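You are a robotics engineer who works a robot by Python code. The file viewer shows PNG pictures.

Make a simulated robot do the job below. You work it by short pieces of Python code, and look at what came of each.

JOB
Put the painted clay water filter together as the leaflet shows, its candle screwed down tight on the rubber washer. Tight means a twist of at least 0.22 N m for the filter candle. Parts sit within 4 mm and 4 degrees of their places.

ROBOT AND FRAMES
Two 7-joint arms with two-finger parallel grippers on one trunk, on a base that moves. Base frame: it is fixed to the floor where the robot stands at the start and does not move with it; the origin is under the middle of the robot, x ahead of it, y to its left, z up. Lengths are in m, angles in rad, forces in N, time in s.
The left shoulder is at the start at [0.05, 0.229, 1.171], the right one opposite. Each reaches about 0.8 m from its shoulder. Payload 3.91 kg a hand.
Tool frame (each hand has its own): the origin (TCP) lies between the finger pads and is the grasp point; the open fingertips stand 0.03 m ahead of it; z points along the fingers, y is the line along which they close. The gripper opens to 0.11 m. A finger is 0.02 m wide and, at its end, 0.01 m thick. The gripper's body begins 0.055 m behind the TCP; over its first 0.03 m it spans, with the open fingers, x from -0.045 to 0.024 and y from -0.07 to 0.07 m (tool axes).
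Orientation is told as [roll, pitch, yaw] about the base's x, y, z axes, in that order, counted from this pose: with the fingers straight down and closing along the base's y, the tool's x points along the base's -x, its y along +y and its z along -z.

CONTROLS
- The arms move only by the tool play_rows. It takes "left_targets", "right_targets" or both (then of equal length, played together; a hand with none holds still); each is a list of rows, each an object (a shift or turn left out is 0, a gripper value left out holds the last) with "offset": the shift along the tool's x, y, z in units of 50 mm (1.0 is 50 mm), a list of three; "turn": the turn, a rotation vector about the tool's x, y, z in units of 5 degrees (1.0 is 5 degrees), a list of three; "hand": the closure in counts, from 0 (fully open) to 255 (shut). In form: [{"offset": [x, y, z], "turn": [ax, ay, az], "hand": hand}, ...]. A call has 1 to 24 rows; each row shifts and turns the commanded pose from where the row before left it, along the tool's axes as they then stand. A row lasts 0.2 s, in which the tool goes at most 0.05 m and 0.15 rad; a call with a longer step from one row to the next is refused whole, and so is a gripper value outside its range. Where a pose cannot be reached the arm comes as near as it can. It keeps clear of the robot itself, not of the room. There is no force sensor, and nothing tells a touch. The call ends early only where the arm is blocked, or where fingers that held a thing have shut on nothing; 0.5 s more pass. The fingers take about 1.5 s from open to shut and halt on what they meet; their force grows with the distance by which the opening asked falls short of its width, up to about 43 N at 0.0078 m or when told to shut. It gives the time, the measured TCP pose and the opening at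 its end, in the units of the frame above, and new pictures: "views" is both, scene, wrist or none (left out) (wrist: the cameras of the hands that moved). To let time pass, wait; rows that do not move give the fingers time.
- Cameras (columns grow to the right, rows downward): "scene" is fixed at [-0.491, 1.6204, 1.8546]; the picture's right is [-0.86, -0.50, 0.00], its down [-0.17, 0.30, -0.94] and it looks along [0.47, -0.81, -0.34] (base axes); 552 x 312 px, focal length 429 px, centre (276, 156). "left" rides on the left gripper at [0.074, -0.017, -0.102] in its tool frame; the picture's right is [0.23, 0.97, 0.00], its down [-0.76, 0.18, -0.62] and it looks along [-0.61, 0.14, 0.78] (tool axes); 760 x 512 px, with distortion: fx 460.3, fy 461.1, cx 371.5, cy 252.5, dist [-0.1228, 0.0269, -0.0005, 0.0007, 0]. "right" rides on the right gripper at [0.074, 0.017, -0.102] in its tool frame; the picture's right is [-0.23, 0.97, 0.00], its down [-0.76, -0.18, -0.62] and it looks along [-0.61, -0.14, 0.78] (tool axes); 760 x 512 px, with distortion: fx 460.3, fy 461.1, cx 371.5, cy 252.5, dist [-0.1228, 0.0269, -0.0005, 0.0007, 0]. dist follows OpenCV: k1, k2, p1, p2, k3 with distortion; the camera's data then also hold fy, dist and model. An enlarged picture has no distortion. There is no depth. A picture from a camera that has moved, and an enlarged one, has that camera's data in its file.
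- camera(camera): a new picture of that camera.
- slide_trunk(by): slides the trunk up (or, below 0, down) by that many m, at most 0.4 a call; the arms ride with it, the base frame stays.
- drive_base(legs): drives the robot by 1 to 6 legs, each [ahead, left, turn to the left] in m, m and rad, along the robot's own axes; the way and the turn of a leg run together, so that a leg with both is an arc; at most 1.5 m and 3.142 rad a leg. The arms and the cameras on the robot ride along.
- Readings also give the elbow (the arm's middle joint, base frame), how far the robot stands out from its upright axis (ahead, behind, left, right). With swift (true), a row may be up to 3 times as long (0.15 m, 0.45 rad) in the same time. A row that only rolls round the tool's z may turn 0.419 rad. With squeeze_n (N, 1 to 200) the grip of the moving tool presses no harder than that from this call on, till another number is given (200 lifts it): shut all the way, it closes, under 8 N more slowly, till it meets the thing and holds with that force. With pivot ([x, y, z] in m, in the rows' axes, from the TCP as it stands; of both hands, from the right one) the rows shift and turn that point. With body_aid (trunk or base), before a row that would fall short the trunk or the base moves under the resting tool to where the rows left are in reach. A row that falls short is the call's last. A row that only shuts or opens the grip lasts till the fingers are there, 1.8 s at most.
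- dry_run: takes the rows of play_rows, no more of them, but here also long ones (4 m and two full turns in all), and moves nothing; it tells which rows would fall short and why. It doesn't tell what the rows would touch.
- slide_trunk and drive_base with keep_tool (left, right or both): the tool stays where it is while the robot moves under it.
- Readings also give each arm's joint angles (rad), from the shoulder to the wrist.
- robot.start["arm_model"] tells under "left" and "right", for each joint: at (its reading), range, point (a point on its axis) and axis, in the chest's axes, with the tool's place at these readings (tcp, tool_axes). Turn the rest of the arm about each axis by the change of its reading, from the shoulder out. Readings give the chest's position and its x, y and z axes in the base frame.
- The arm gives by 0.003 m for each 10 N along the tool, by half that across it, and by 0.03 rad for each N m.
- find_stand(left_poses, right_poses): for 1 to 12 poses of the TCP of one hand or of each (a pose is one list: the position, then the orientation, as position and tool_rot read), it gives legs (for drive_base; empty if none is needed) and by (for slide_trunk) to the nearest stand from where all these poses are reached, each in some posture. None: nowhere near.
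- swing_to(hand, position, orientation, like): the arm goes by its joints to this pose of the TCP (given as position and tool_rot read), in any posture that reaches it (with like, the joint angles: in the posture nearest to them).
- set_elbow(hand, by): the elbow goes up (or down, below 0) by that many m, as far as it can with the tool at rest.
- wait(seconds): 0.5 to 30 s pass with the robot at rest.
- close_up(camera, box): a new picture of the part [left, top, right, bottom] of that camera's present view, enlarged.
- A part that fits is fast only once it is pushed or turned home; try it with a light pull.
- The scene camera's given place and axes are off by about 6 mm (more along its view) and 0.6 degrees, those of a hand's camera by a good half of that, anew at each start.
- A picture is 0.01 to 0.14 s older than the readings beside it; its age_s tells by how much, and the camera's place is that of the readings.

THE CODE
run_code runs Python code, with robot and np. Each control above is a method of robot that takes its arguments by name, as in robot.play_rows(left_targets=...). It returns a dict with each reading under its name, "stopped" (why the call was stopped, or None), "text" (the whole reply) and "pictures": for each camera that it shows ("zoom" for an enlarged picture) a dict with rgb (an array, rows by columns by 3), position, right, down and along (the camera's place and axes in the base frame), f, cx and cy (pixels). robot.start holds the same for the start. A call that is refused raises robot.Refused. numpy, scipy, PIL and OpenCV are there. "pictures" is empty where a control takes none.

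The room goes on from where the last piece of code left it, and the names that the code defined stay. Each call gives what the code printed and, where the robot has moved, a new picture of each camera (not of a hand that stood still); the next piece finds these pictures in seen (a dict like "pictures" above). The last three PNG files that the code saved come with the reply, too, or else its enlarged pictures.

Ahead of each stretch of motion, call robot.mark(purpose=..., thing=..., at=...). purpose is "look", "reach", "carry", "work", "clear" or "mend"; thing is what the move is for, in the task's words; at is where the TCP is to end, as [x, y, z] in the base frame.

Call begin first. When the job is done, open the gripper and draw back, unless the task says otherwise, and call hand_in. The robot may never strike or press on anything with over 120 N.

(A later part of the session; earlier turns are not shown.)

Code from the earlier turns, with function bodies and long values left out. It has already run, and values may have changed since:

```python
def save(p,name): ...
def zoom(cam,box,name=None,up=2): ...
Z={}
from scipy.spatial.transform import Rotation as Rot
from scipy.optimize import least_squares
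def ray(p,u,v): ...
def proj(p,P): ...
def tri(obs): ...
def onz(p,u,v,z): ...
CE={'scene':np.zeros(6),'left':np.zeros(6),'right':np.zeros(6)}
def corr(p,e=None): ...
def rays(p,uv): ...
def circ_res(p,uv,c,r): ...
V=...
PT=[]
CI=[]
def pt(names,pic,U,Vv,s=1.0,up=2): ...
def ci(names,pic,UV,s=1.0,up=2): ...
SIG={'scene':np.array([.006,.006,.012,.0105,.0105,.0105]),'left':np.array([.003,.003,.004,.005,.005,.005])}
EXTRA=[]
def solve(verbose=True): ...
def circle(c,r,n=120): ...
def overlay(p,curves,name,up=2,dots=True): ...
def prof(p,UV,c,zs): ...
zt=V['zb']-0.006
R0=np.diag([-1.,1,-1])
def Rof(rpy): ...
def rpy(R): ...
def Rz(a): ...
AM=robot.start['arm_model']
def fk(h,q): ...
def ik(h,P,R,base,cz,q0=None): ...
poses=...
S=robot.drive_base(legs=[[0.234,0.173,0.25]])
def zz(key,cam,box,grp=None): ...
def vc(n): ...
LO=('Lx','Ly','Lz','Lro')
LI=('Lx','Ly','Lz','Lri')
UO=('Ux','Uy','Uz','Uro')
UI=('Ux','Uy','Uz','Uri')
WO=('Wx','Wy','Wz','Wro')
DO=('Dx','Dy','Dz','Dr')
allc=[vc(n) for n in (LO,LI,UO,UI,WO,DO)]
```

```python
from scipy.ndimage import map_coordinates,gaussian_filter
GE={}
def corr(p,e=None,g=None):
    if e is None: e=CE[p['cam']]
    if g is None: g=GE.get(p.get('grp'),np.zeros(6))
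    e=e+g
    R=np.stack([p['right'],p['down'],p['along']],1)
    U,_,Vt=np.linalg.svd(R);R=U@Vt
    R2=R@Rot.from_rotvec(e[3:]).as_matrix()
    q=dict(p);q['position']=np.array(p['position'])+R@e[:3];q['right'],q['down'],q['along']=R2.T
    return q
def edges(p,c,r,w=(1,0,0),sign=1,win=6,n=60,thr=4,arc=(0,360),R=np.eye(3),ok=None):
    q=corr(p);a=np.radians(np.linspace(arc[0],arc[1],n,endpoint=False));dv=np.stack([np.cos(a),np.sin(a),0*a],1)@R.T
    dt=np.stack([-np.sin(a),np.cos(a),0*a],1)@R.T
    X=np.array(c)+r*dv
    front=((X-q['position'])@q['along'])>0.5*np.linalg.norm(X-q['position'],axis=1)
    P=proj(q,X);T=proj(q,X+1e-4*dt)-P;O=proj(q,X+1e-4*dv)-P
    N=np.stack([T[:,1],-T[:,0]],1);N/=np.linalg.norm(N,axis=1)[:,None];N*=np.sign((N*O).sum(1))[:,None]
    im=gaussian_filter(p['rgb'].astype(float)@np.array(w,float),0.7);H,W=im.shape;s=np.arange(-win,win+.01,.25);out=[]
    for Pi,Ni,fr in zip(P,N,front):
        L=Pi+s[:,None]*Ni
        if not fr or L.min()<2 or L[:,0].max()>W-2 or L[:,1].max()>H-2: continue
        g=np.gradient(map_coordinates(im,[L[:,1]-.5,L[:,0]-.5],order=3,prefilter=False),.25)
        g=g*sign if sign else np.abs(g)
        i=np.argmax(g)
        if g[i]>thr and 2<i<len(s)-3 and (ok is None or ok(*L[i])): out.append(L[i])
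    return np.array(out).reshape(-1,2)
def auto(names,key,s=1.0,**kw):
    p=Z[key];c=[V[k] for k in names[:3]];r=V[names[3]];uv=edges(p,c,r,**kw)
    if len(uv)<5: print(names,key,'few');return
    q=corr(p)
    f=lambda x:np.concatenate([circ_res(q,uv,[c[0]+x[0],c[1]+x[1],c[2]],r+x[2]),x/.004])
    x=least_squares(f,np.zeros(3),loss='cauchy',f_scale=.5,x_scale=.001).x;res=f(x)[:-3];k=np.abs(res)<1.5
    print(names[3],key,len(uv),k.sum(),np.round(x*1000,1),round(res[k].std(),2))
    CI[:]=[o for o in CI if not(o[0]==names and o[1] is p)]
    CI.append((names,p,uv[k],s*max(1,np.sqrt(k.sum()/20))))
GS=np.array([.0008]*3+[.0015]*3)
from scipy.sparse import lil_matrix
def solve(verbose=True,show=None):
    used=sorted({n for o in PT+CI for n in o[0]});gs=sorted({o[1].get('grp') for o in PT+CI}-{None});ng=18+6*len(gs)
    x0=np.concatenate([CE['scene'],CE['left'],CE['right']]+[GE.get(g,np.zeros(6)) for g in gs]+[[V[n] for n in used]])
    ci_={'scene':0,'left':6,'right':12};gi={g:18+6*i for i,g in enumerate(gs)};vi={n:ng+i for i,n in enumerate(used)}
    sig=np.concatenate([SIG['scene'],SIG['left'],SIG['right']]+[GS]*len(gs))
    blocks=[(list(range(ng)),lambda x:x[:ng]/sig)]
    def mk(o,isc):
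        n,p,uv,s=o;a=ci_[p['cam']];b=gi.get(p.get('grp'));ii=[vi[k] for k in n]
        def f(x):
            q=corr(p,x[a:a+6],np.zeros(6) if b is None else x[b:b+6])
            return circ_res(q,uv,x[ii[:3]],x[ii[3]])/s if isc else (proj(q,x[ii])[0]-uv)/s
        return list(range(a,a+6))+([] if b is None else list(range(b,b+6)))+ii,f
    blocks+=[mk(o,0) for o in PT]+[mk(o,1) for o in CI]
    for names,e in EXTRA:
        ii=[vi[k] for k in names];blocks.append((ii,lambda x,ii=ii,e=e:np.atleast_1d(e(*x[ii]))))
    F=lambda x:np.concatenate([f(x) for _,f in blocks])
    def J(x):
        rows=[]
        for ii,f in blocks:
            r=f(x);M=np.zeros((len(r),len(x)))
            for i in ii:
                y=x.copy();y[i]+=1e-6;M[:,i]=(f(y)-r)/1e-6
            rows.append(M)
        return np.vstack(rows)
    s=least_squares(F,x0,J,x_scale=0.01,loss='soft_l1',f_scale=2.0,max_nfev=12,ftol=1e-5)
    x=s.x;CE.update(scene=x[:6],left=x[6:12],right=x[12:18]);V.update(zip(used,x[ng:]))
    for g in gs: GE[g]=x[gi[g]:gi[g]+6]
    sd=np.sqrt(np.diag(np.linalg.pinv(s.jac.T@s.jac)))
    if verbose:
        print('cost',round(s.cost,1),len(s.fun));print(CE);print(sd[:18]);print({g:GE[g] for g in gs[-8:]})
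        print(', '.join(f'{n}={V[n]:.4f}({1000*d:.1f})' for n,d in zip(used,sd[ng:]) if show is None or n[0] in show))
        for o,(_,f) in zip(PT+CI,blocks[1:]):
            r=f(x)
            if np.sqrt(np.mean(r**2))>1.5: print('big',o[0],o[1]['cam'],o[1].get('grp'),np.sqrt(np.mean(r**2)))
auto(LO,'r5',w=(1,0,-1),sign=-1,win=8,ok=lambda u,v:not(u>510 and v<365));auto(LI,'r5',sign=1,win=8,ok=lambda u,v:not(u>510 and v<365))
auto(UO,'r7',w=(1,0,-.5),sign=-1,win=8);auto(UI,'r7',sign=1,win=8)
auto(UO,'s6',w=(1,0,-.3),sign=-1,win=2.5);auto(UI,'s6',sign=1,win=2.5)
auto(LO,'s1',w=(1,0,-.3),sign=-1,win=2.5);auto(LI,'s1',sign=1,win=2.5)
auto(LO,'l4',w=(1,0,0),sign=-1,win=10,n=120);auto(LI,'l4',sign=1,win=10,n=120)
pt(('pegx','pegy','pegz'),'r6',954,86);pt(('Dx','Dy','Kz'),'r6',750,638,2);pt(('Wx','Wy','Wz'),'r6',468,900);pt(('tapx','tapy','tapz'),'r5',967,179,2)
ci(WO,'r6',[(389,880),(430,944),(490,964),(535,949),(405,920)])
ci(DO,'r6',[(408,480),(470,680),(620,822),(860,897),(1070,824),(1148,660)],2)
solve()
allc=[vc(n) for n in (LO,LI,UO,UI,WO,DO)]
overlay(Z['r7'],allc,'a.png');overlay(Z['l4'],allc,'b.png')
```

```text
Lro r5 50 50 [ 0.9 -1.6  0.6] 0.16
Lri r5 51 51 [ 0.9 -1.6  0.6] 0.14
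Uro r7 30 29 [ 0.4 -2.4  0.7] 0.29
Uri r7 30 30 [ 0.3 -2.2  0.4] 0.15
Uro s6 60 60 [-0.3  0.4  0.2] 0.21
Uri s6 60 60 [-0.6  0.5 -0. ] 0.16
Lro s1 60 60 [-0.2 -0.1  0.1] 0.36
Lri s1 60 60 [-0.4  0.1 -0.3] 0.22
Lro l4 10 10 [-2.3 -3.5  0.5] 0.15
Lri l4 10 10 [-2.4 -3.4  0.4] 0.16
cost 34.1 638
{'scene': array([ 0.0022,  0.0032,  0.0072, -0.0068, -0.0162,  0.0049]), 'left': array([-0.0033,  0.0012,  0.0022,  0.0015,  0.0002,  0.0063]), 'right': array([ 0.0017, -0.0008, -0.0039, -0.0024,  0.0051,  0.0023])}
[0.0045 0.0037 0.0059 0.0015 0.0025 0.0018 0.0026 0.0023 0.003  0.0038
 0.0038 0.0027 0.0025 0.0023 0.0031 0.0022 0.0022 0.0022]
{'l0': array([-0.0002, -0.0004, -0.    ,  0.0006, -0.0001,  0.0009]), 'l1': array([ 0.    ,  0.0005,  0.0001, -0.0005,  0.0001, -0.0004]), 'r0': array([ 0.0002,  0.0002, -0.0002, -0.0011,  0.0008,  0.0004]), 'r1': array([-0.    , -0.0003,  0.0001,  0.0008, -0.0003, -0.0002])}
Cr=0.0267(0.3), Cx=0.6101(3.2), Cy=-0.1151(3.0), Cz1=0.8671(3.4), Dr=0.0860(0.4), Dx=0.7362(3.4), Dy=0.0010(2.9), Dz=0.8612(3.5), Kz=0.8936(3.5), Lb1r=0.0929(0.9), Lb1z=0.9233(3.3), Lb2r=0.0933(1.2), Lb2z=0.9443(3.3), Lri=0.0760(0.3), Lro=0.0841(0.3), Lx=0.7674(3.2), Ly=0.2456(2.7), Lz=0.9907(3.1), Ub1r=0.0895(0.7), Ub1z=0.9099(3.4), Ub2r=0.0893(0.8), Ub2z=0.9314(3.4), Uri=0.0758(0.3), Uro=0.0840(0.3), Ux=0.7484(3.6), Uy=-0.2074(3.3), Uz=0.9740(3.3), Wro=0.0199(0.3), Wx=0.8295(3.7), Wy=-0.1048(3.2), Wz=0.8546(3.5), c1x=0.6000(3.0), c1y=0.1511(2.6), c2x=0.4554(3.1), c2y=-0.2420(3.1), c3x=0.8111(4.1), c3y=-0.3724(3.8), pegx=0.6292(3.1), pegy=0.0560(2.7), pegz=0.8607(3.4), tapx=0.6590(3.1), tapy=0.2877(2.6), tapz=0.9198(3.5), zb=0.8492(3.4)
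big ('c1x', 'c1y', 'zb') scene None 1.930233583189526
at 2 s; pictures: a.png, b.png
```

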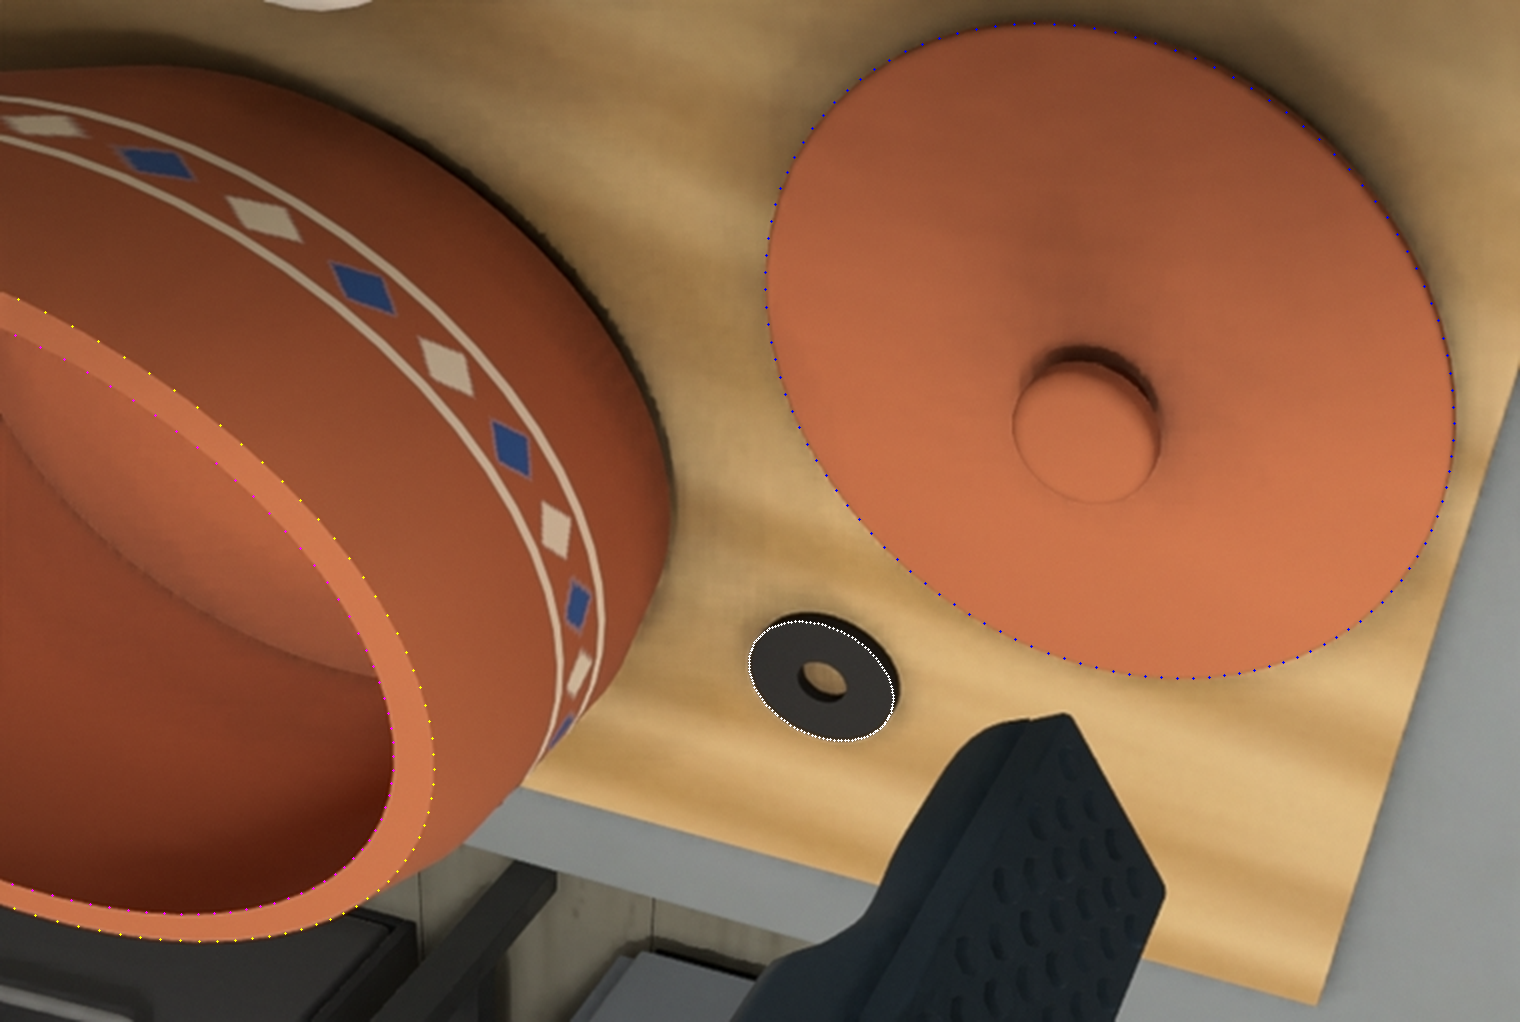

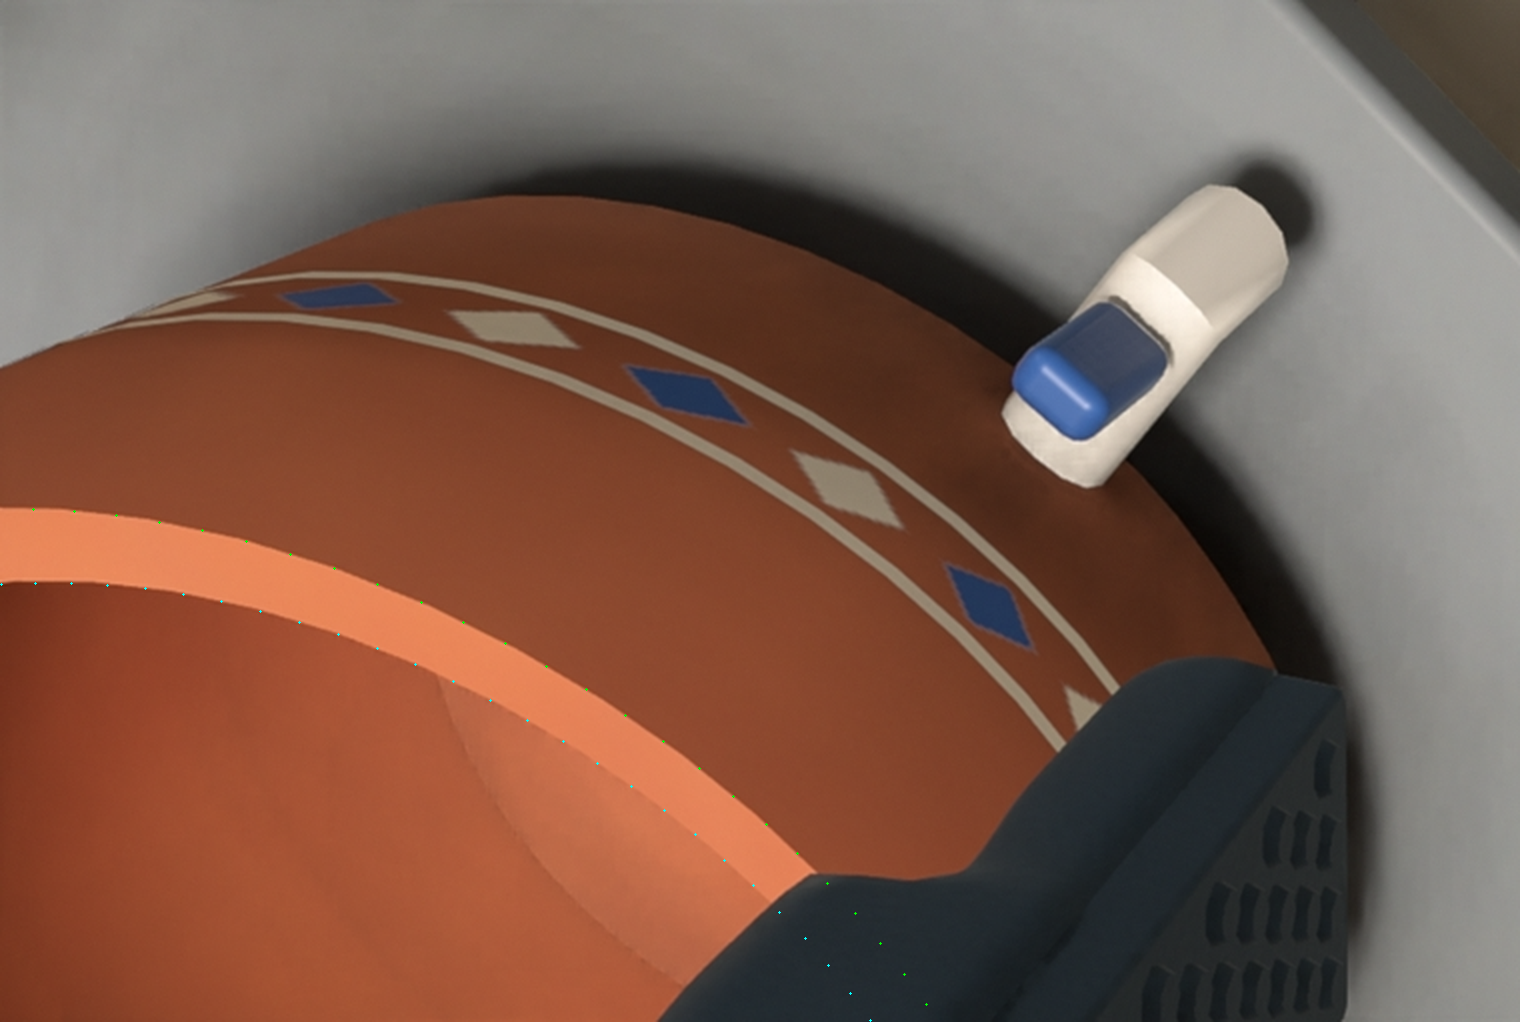

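```python
def pose(S,h): return np.array(S[h+'_position']),Rof(S[h+'_tool_rot'])
S1=S
zz('rf1','right',[130,180,260,280],1);zz('rf2','right',[500,105,630,205],1)
P,R=pose(S,'right')
def fing(P,R,w):
    out=[]
    for sg in(-1,1):
        c=[[x,sg*w/2,.03] for x in np.linspace(-.01,.01,21)]+[[x,sg*w/2,z] for x in(-.01,.01) for z in np.linspace(-.03,.03,61)]
        out.append(P+np.array(c)@R.T)
    return out
overlay(Z['rf1'],fing(P,R,.11),'a.png');overlay(Z['rf2'],fing(P,R,.11),'b.png')
im=Z['s6']['rgb'].astype(float);sil=[]
for v in range(84,136):
    row=im[v,130:170];s=(row[:,0]-row[:,2]);th=(s[:4].mean()+s[22:26].mean())/2;i=np.argmax(s>th);u=130+i-1+.5+(th-s[i-1])/(s[i]-s[i-1]);sil.append((u*2,(v+.5)*2))
zs=V['Uz']-np.arange(0,0.046,0.005)
print(prof(Z['s6'],sil,[V['Ux'],V['Uy']],zs))
```

```text
[0.084, 0.0851, 0.0861, 0.0873, 0.0887, 0.0901, 0.0902, 0.09, 0.09, 0.0904]
at 2 s; pictures: a.png, b.png
```

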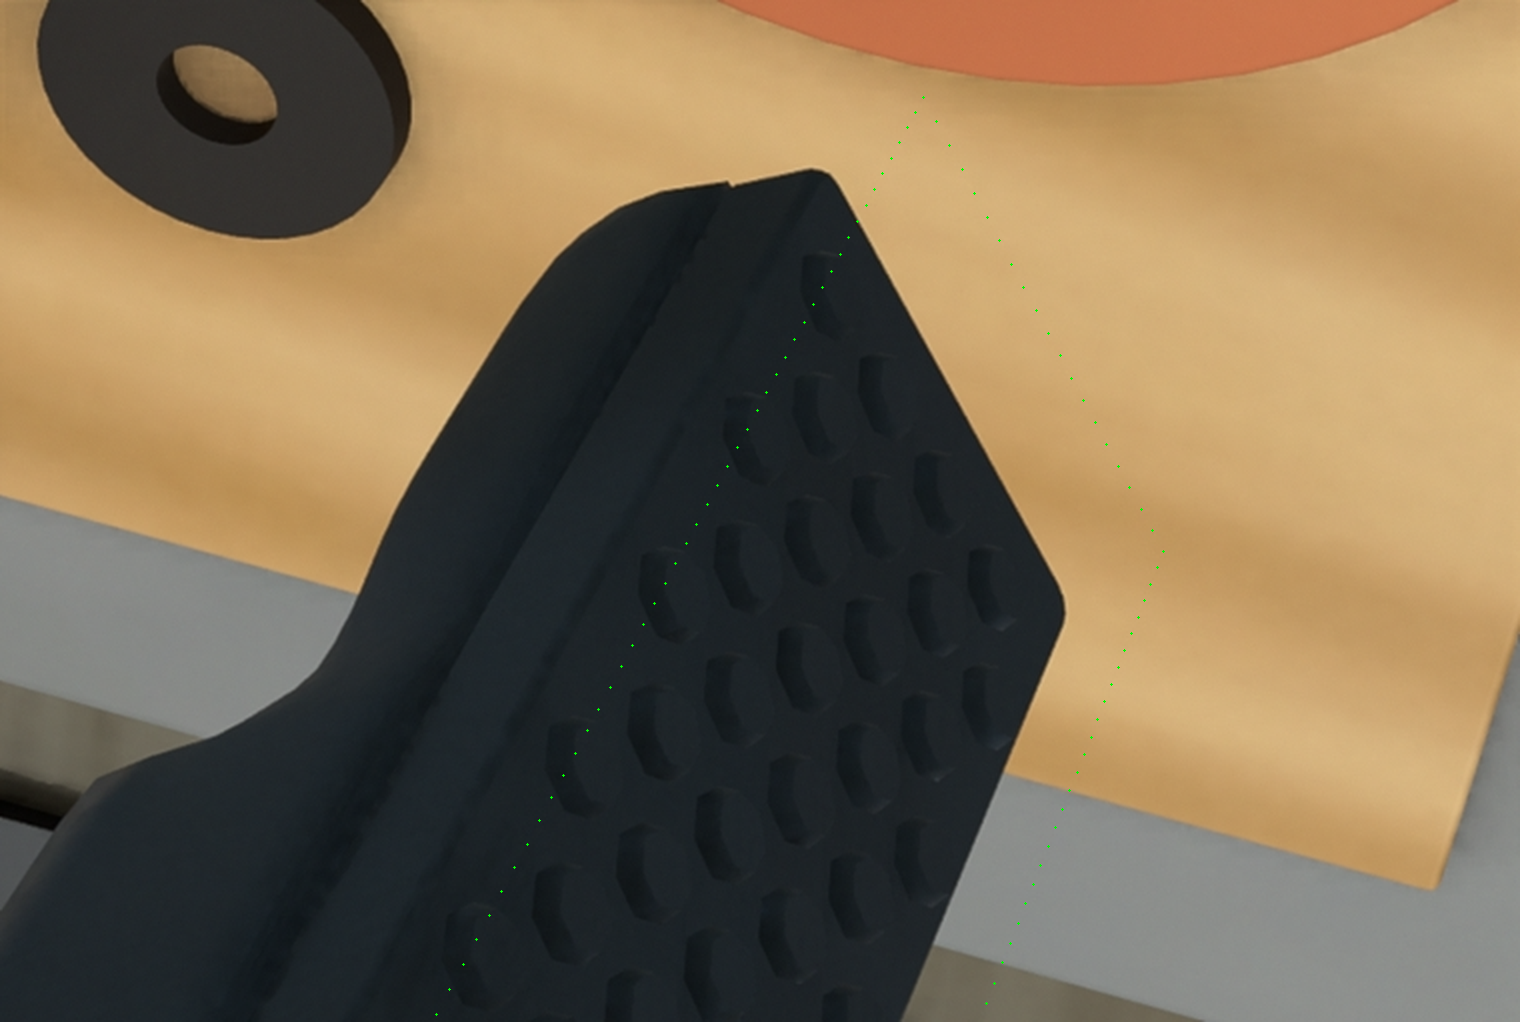

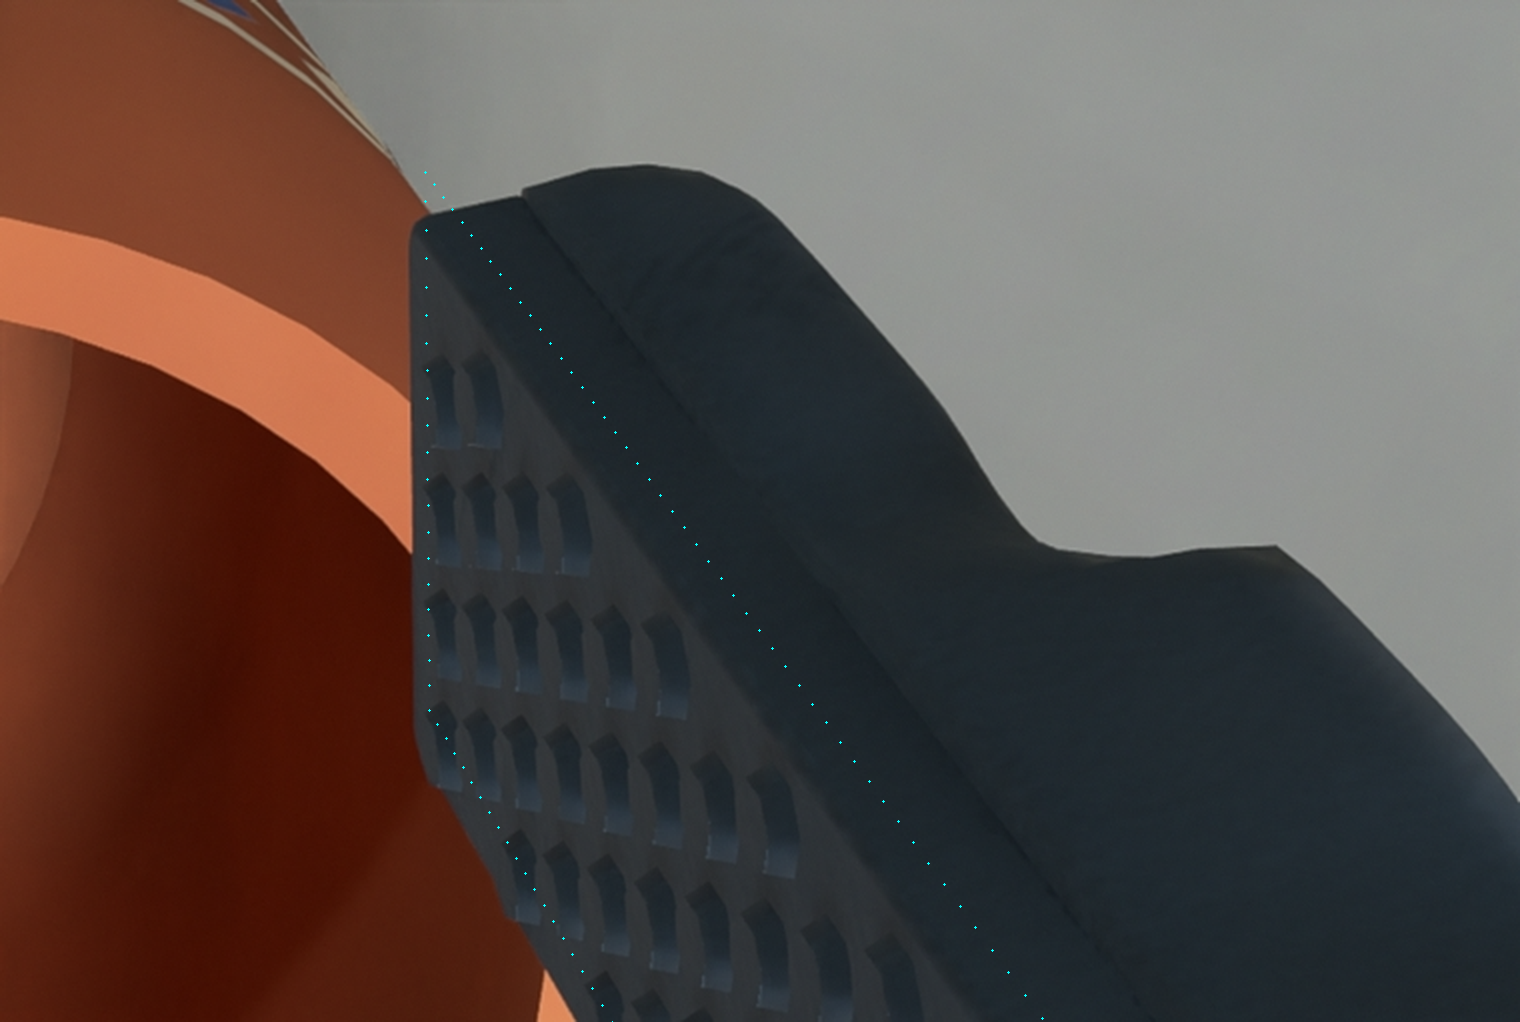

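```python
def intool(p,S,h):
    P,R=pose(S,h);q=dict(p);q['position']=R.T@(p['position']-P)
    for k in('right','down','along'):q[k]=R.T@p[k]
    q['grp']=None;return q
Z['tf1']=intool(Z['rf1'],S1,'right');Z['tf2']=intool(Z['rf2'],S1,'right')
t0=intool(Z['r1'],robot.start,'right')
for k in('position','right','down','along'): print(k,Z['tf1'][k],t0[k])
V.update(Fxp=.01,Fxm=-.01,Fyp=.0553,Fym=-.0553,Fz=.03)
pt(('Fxp','Fym','Fz'),'tf1',826,163,2);pt(('Fxm','Fym','Fz'),'tf1',1070,608,2);pt(('Fxp','Fyp','Fz'),'tf2',409,218,2);pt(('Fxm','Fyp','Fz'),'tf2',414,748,2)
EXTRA[:]=[(('Fxp','Fxm','Fyp','Fym','Fz'),lambda a,b,c,d,z:[(a+b)/.0002,(a-b-.02)/.001,(c+d)/.0003,(c-d-.1105)/.0008,(z-.03)/.0006])]
solve()
CMD={h:(pose(S,h)[0],Rof([0,0,.251])) for h in('left','right')};HAND={'left':0,'right':0}
from scipy.interpolate import CubicSpline,PchipInterpolator
def cnt(w): return int(round(255*(1-w/.11)))
def path(h,wps,n=None,v=.045,w=.13,hand=None,start=None,ease=True):
    # smooth path through the waypoints (pos,R), eased at both ends
    P0,Ra=start or CMD[h];Ps=np.array([P0]+[np.array(a[0],float) for a in wps]);rv=np.array([np.zeros(3)]+[Rot.from_matrix(a[1]@Ra.T).as_rotvec() for a in wps])
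    d=np.maximum(np.maximum(np.linalg.norm(np.diff(Ps,axis=0),axis=1)/v,np.linalg.norm(np.diff(rv,axis=0),axis=1)/w),1e-3);s=np.r_[0,np.cumsum(d)]
    f=PchipInterpolator(s,np.c_[Ps,rv]);u=np.linspace(0,s[-1],400);X=f(u);D=np.diff(X,axis=0)
    L=np.r_[0,np.cumsum(np.maximum(np.linalg.norm(D[:,:3],axis=1)/v,np.linalg.norm(D[:,3:],axis=1)/w)+1e-9)]
    def prof_(n):
        k=np.arange(n);return np.minimum(1,np.minimum((k+1)/2.2,(n-k)/3.)) if ease else np.ones(n)
    if n is None:
        n=1
        while prof_(n).sum()<L[-1]:n+=1
    c=np.cumsum(prof_(n));c/=c[-1];X=f(np.interp(c*L[-1],L,u))
    return [(x[:3],Rot.from_rotvec(x[3:]).as_matrix()@Ra,hand) for x in X]
def torows(h,seq):
    P,R=CMD[h];rows=[]
    for p,r,g in seq:
        row={'offset':(R.T@(p-P)/.05).tolist(),'turn':(Rot.from_matrix(R.T@r).as_rotvec()/np.radians(5)).tolist()}
        if g is not None: row['hand']=g
        rows.append(row);P,R=p,r
    return rows
def rep(h):
    P,R=pose(S,h);print(h,'t',S['time'],'pos',P,'rot',S[h+'_tool_rot'],'w',S[h+'_grip_width'],'| err mm',np.round((P-CMD[h][0])*1000,1),'mrad',np.round(Rot.from_matrix(R@CMD[h][1].T).as_rotvec()*1000,1),'q',S[h+'_joint angles'],'chest z',S['chest position'][2])
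def play(left=None,right=None,dry=False,**kw):
    global S
    seqs={h:list(s) for h,s in(('left',left),('right',right)) if s};n=max(map(len,seqs.values()))
    for s in seqs.values(): s+=[s[-1]]*(n-len(s))
    if dry:
        print(n,robot.dry_run(**{h+'_targets':torows(h,s[:24]) for h,s in seqs.items()})['text']);return
    for i in range(0,n,24):
        S=robot.play_rows(**{h+'_targets':torows(h,s[i:i+24]) for h,s in seqs.items()},**kw)
        for h,s in seqs.items(): CMD[h]=s[i:i+24][-1][:2];rep(h)
        if S['stopped']:
            print('STOPPED',S['text'])
            for h in seqs: CMD[h]=pose(S,h)
            return False
    return True
az=np.radians(220);er=np.array([np.cos(az),np.sin(az),0]);yawp=np.radians(-50)
tilt=np.radians(6.5)
Rp=Rof([-tilt,0,yawp]);print(Rp[:,2],er)
U=np.array([V['Ux'],V['Uy'],V['Uz']]);G=U+er*0.0845+[0,0,-.024]
seq=path('right',[(G-Rp[:,2]*.11,Rp)],hand=cnt(.05))
play(right=seq+path('right',[(G,Rp)],start=seq[-1][:2]),dry=True)
base=S['robot x, y, heading']
for p in [[.53,.30,1.13,0,-.7,-.45],[.655,.27,1.13,0,-1.2,-.25]]:
  for q0 in ([.8,.4,-.8,2.1,-2.,1.7,-2],[.4,.3,-.8,2.2,-2.3,1.7,-2]):
    q,e1,e2,el=ik('left',p[:3],Rof(p[3:]),base,1.17,np.array(q0));print('L',np.round(q,2),round(e1,4),round(e2,3),np.round(el,2),proj(corr(dict(seen['scene'],cam='scene')),el))
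print(proj(corr(dict(seen['scene'],cam='scene')),[[V['Lx'],V['Ly'],z] for z in(.99,1.11)]))
```

```text
position [ 0.0734  0.0148 -0.104 ] [ 0.072   0.0144 -0.1022]
right [-0.2281  0.9736 -0.001 ] [-0.2283  0.9736 -0.0011]
down [-0.76   -0.1787 -0.6248] [-0.7629 -0.1796 -0.6212]
along [-0.6085 -0.1417  0.7808] [-0.6049 -0.141   0.7837]
cost 49.8 651
{'scene': array([ 0.0022,  0.0033,  0.0072, -0.0068, -0.0162,  0.0049]), 'left': array([-0.0032,  0.0011,  0.0022,  0.0015,  0.0002,  0.0063]), 'right': array([ 0.0031, -0.002 , -0.0037, -0.0026,  0.0048,  0.0023])}
[0.0039 0.0034 0.0059 0.0015 0.0018 0.0016 0.0019 0.0018 0.002  0.0037
 0.0035 0.0022 0.0007 0.0008 0.0017 0.0022 0.0019 0.0011]
{'l0': array([-0.0002, -0.0004,  0.    ,  0.0006, -0.0001,  0.0009]), 'l1': array([ 0.0001,  0.0004,  0.0001, -0.0004,  0.0001, -0.0004]), 'r0': array([-0.0006,  0.0008, -0.0003, -0.0015,  0.0003,  0.0005]), 'r1': array([-0.0008,  0.0005,  0.0001,  0.0005, -0.0007, -0.0004])}
Cr=0.0267(0.3), Cx=0.6100(1.4), Cy=-0.1149(1.2), Cz1=0.8671(2.4), Dr=0.0860(0.4), Dx=0.7361(1.7), Dy=0.0011(1.2), Dz=0.8611(2.5), Fxm=-0.0098(0.2), Fxp=0.0098(0.2), Fym=-0.0568(0.9), Fyp=0.0554(0.9), Fz=0.0284(1.2), Kz=0.8936(2.6), Lb1r=0.0929(0.9), Lb1z=0.9233(2.4), Lb2r=0.0933(1.2), Lb2z=0.9442(2.4), Lri=0.0759(0.3), Lro=0.0841(0.3), Lx=0.7671(1.6), Ly=0.2459(1.2), Lz=0.9906(2.1), Ub1r=0.0896(0.7), Ub1z=0.9098(2.4), Ub2r=0.0894(0.8), Ub2z=0.9313(2.4), Uri=0.0758(0.3), Uro=0.0840(0.3), Ux=0.7482(1.7), Uy=-0.2071(1.4), Uz=0.9738(2.3), Wro=0.0199(0.3), Wx=0.8294(2.0), Wy=-0.1047(1.4), Wz=0.8544(2.6), c1x=0.6000(1.4), c1y=0.1511(1.2), c2x=0.4554(1.3), c2y=-0.2416(1.4), c3x=0.8111(2.2), c3y=-0.3723(2.0), pegx=0.6291(1.5), pegy=0.0562(1.1), pegz=0.8606(2.5), tapx=0.6590(1.7), tapy=0.2878(1.4), tapz=0.9198(2.6), zb=0.8491(2.4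)
big ('c1x', 'c1y', 'zb') scene None 1.9697887927648576
[-0.0867 -0.0728 -0.9936] [-0.766  -0.6428  0.    ]
17 every row is in reach
L [ 1.25  0.32 -0.82  2.42 -2.02  1.95 -2.14] 0.0 0.0 [0.46 0.59 1.09] [[199.1205 220.4742]]
L [ 1.24  0.32 -0.81  2.42 -2.02  1.96 -2.15] 0.0 0.0 [0.46 0.58 1.09] [[199.4659 220.8142]]
L [ 1.16  0.31 -1.09  2.23 -2.81  1.52 -2.14] 0.0 0.0 [0.46 0.58 1.06] [[202.7501 227.7599]]
L [ 1.16  0.31 -1.09  2.23 -2.81  1.52 -2.14] 0.0 0.0 [0.46 0.58 1.06] [[202.7559 227.7677]]
[[198.4005 192.3813]
 [196.4745 168.6513]]
at 2 s; pictures: scene
```

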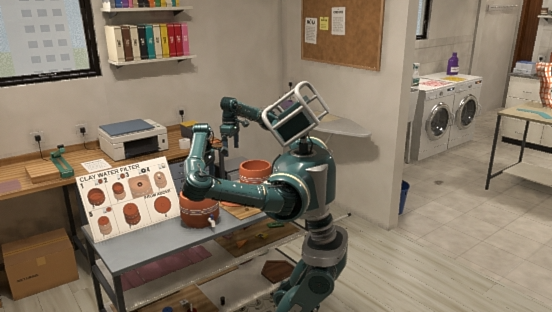

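```python
TC={'right':[intool(Z['r1'],robot.start,'right'),intool(Z['r5'],S1,'right')],'left':[intool(Z['l1'],robot.start,'left'),intool(Z['l4'],S1,'left')]}
robot.mark(purpose='reach',thing='clay water filter (left hand ready to steady the pots)',at=[.53,.30,1.13])
S=robot.swing_to(hand='left',position=[.53,.30,1.13],orientation=[0,-.7,-.45],like=[1.25,0.32,-0.82,2.42,-2.02,1.95,-2.14]);print(S['text'])
CMD['left']=(np.array([.53,.30,1.13]),Rof([0,-.7,-.45]));rep('left');rep('right')
if not S['stopped']:
    robot.mark(purpose='reach',thing='upper pot',at=G.tolist())
    play(right=path('right',[(G-Rp[:,2]*.11,Rp)],hand=cnt(.05)))
```

```text
time: 4.2
left_position: [0.5302, 0.2987, 1.1308]
left_tool_rot: [-0.001, -0.701, -0.448]
left_grip_width: 0.1098
left_joint angles: [1.454, 0.464, -1.007, 2.414, -1.92, 1.712, -2.047]
left_elbow: [0.4432, 0.6244, 1.1467]
right_position: [0.6252, 0.1638, 1.2171]
right_tool_rot: [0.002, 0.001, 0.252]
right_grip_width: 0.1101
right_joint angles: [1.937, 0.602, -1.26, 1.73, -1.152, 2.011, -1.871]
right_elbow: [0.5946, -0.103, 1.2721]
trunk travel left (down, up): [-0.391, 0.112]
robot x, y, heading: [0.2127, 0.1986, 0.249]
stands out: [0.438, 0.295, 0.421, 0.457]
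chest position: [0.2093, 0.1993, 1.1695]
chest axes: [[0.9685, 0.249, 0.0], [-0.249, 0.9685, 0.0], [0.0, 0.0, 1.0]]
left t 4.2 pos [0.5302 0.2987 1.1308] rot [-0.001, -0.701, -0.448] w 0.1098 | err mm [ 0.2 -1.3  0.8] mrad [-1.1 -0.6  1.4] q [1.454, 0.464, -1.007, 2.414, -1.92, 1.712, -2.047] chest z 1.1695
right t 4.2 pos [0.6252 0.1638 1.2171] rot [0.002, 0.001, 0.252] w 0.1101 | err mm [ 0.2  0.1 -0.1] mrad [1.7 1.5 1. ] q [1.937, 0.602, -1.26, 1.73, -1.152, 2.011, -1.871] chest z 1.1695
right t 7.1 pos [ 0.6925 -0.2548  1.0589] rot [-0.11, 0.003, -0.873] w 0.05 | err mm [-0.5 -1.4 -0.2] mrad [ 4.5 -0.7 -0.3] q [1.974, 1.529, -1.749, 1.552, -1.604, 1.899, -2.007] chest z 1.169
at 7 s; pictures: scene, right, left
```

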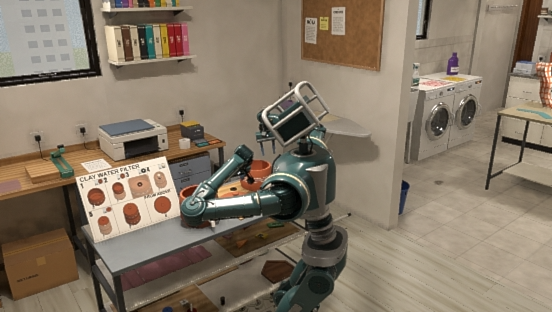

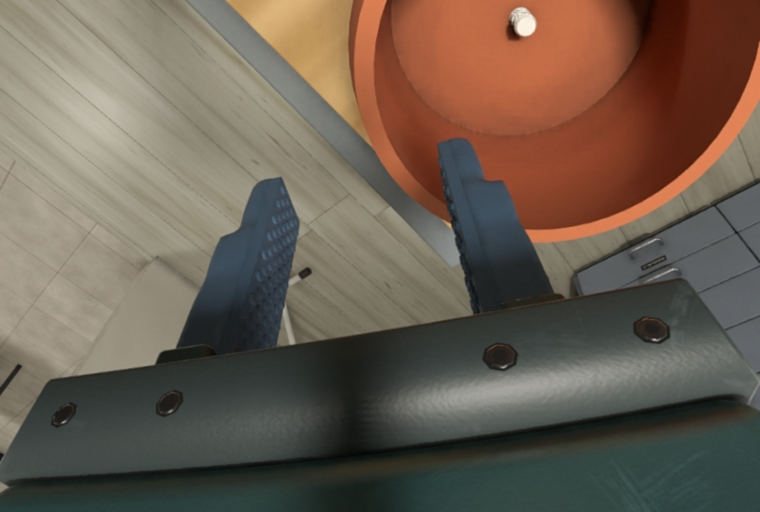

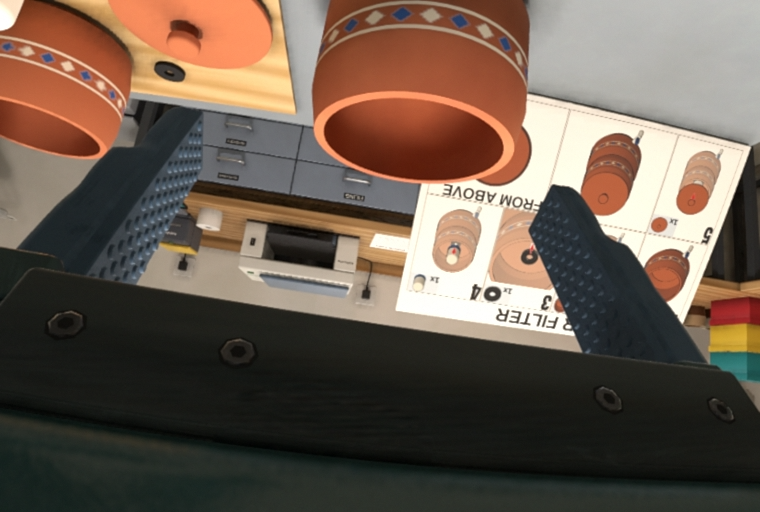

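```python
S2=S
zz('r8','right',[340,0,760,270],2);zz('r9','right',[462,0,588,84],2);zz('l5','left',[290,0,560,195],2);zz('l6','left',[0,0,290,180],2)
TC['right'].append(intool(Z['r8'],S,'right'));TC['left'].append(intool(Z['l5'],S,'left'))
for h in TC: print(h,[t['position'] for t in TC[h]])
auto(UO,'r8',w=(1,0,-.7),sign=-1,win=8,n=90);auto(UI,'r8',sign=1,win=8,n=90)
auto(LO,'l5',w=(1,0,-.7),sign=-1,win=6);auto(LI,'l5',sign=1,win=6)
auto(UO,'l6',w=(1,0,-.7),sign=-1,win=5);auto(UI,'l6',sign=1,win=5)
allc=[vc(n) for n in (LO,LI,UO,UI,WO,DO)]
overlay(Z['r8'],allc,'a.png');overlay(Z['r9'],[np.array([[V['Ux'],V['Uy'],z] for z in np.arange(.85,.91,.005)])],'b.png');overlay(Z['l5'],allc,'c.png')
```

```text
right [array([ 0.072 ,  0.0144, -0.1022]), array([ 0.0734,  0.0148, -0.104 ]), array([ 0.0723,  0.0177, -0.1036])]
left [array([ 0.0715, -0.0175, -0.1019]), array([ 0.0722, -0.0178, -0.1022]), array([ 0.0728, -0.0169, -0.1025])]
Uro r8 34 31 [-0.3  2.8 -0.3] 0.19
Uri r8 40 39 [-0.3  2.8 -0.2] 0.18
Lro l5 48 47 [-2.8  1.4 -0.4] 0.33
Lri l5 48 48 [-3.   1.4 -0.4] 0.25
Uro l6 37 37 [-3.8  2.1  0.1] 0.17
Uri l6 39 39 [-3.8  2.2 -0.1] 0.15
at 7 s; pictures: a.png, b.png, c.png
```

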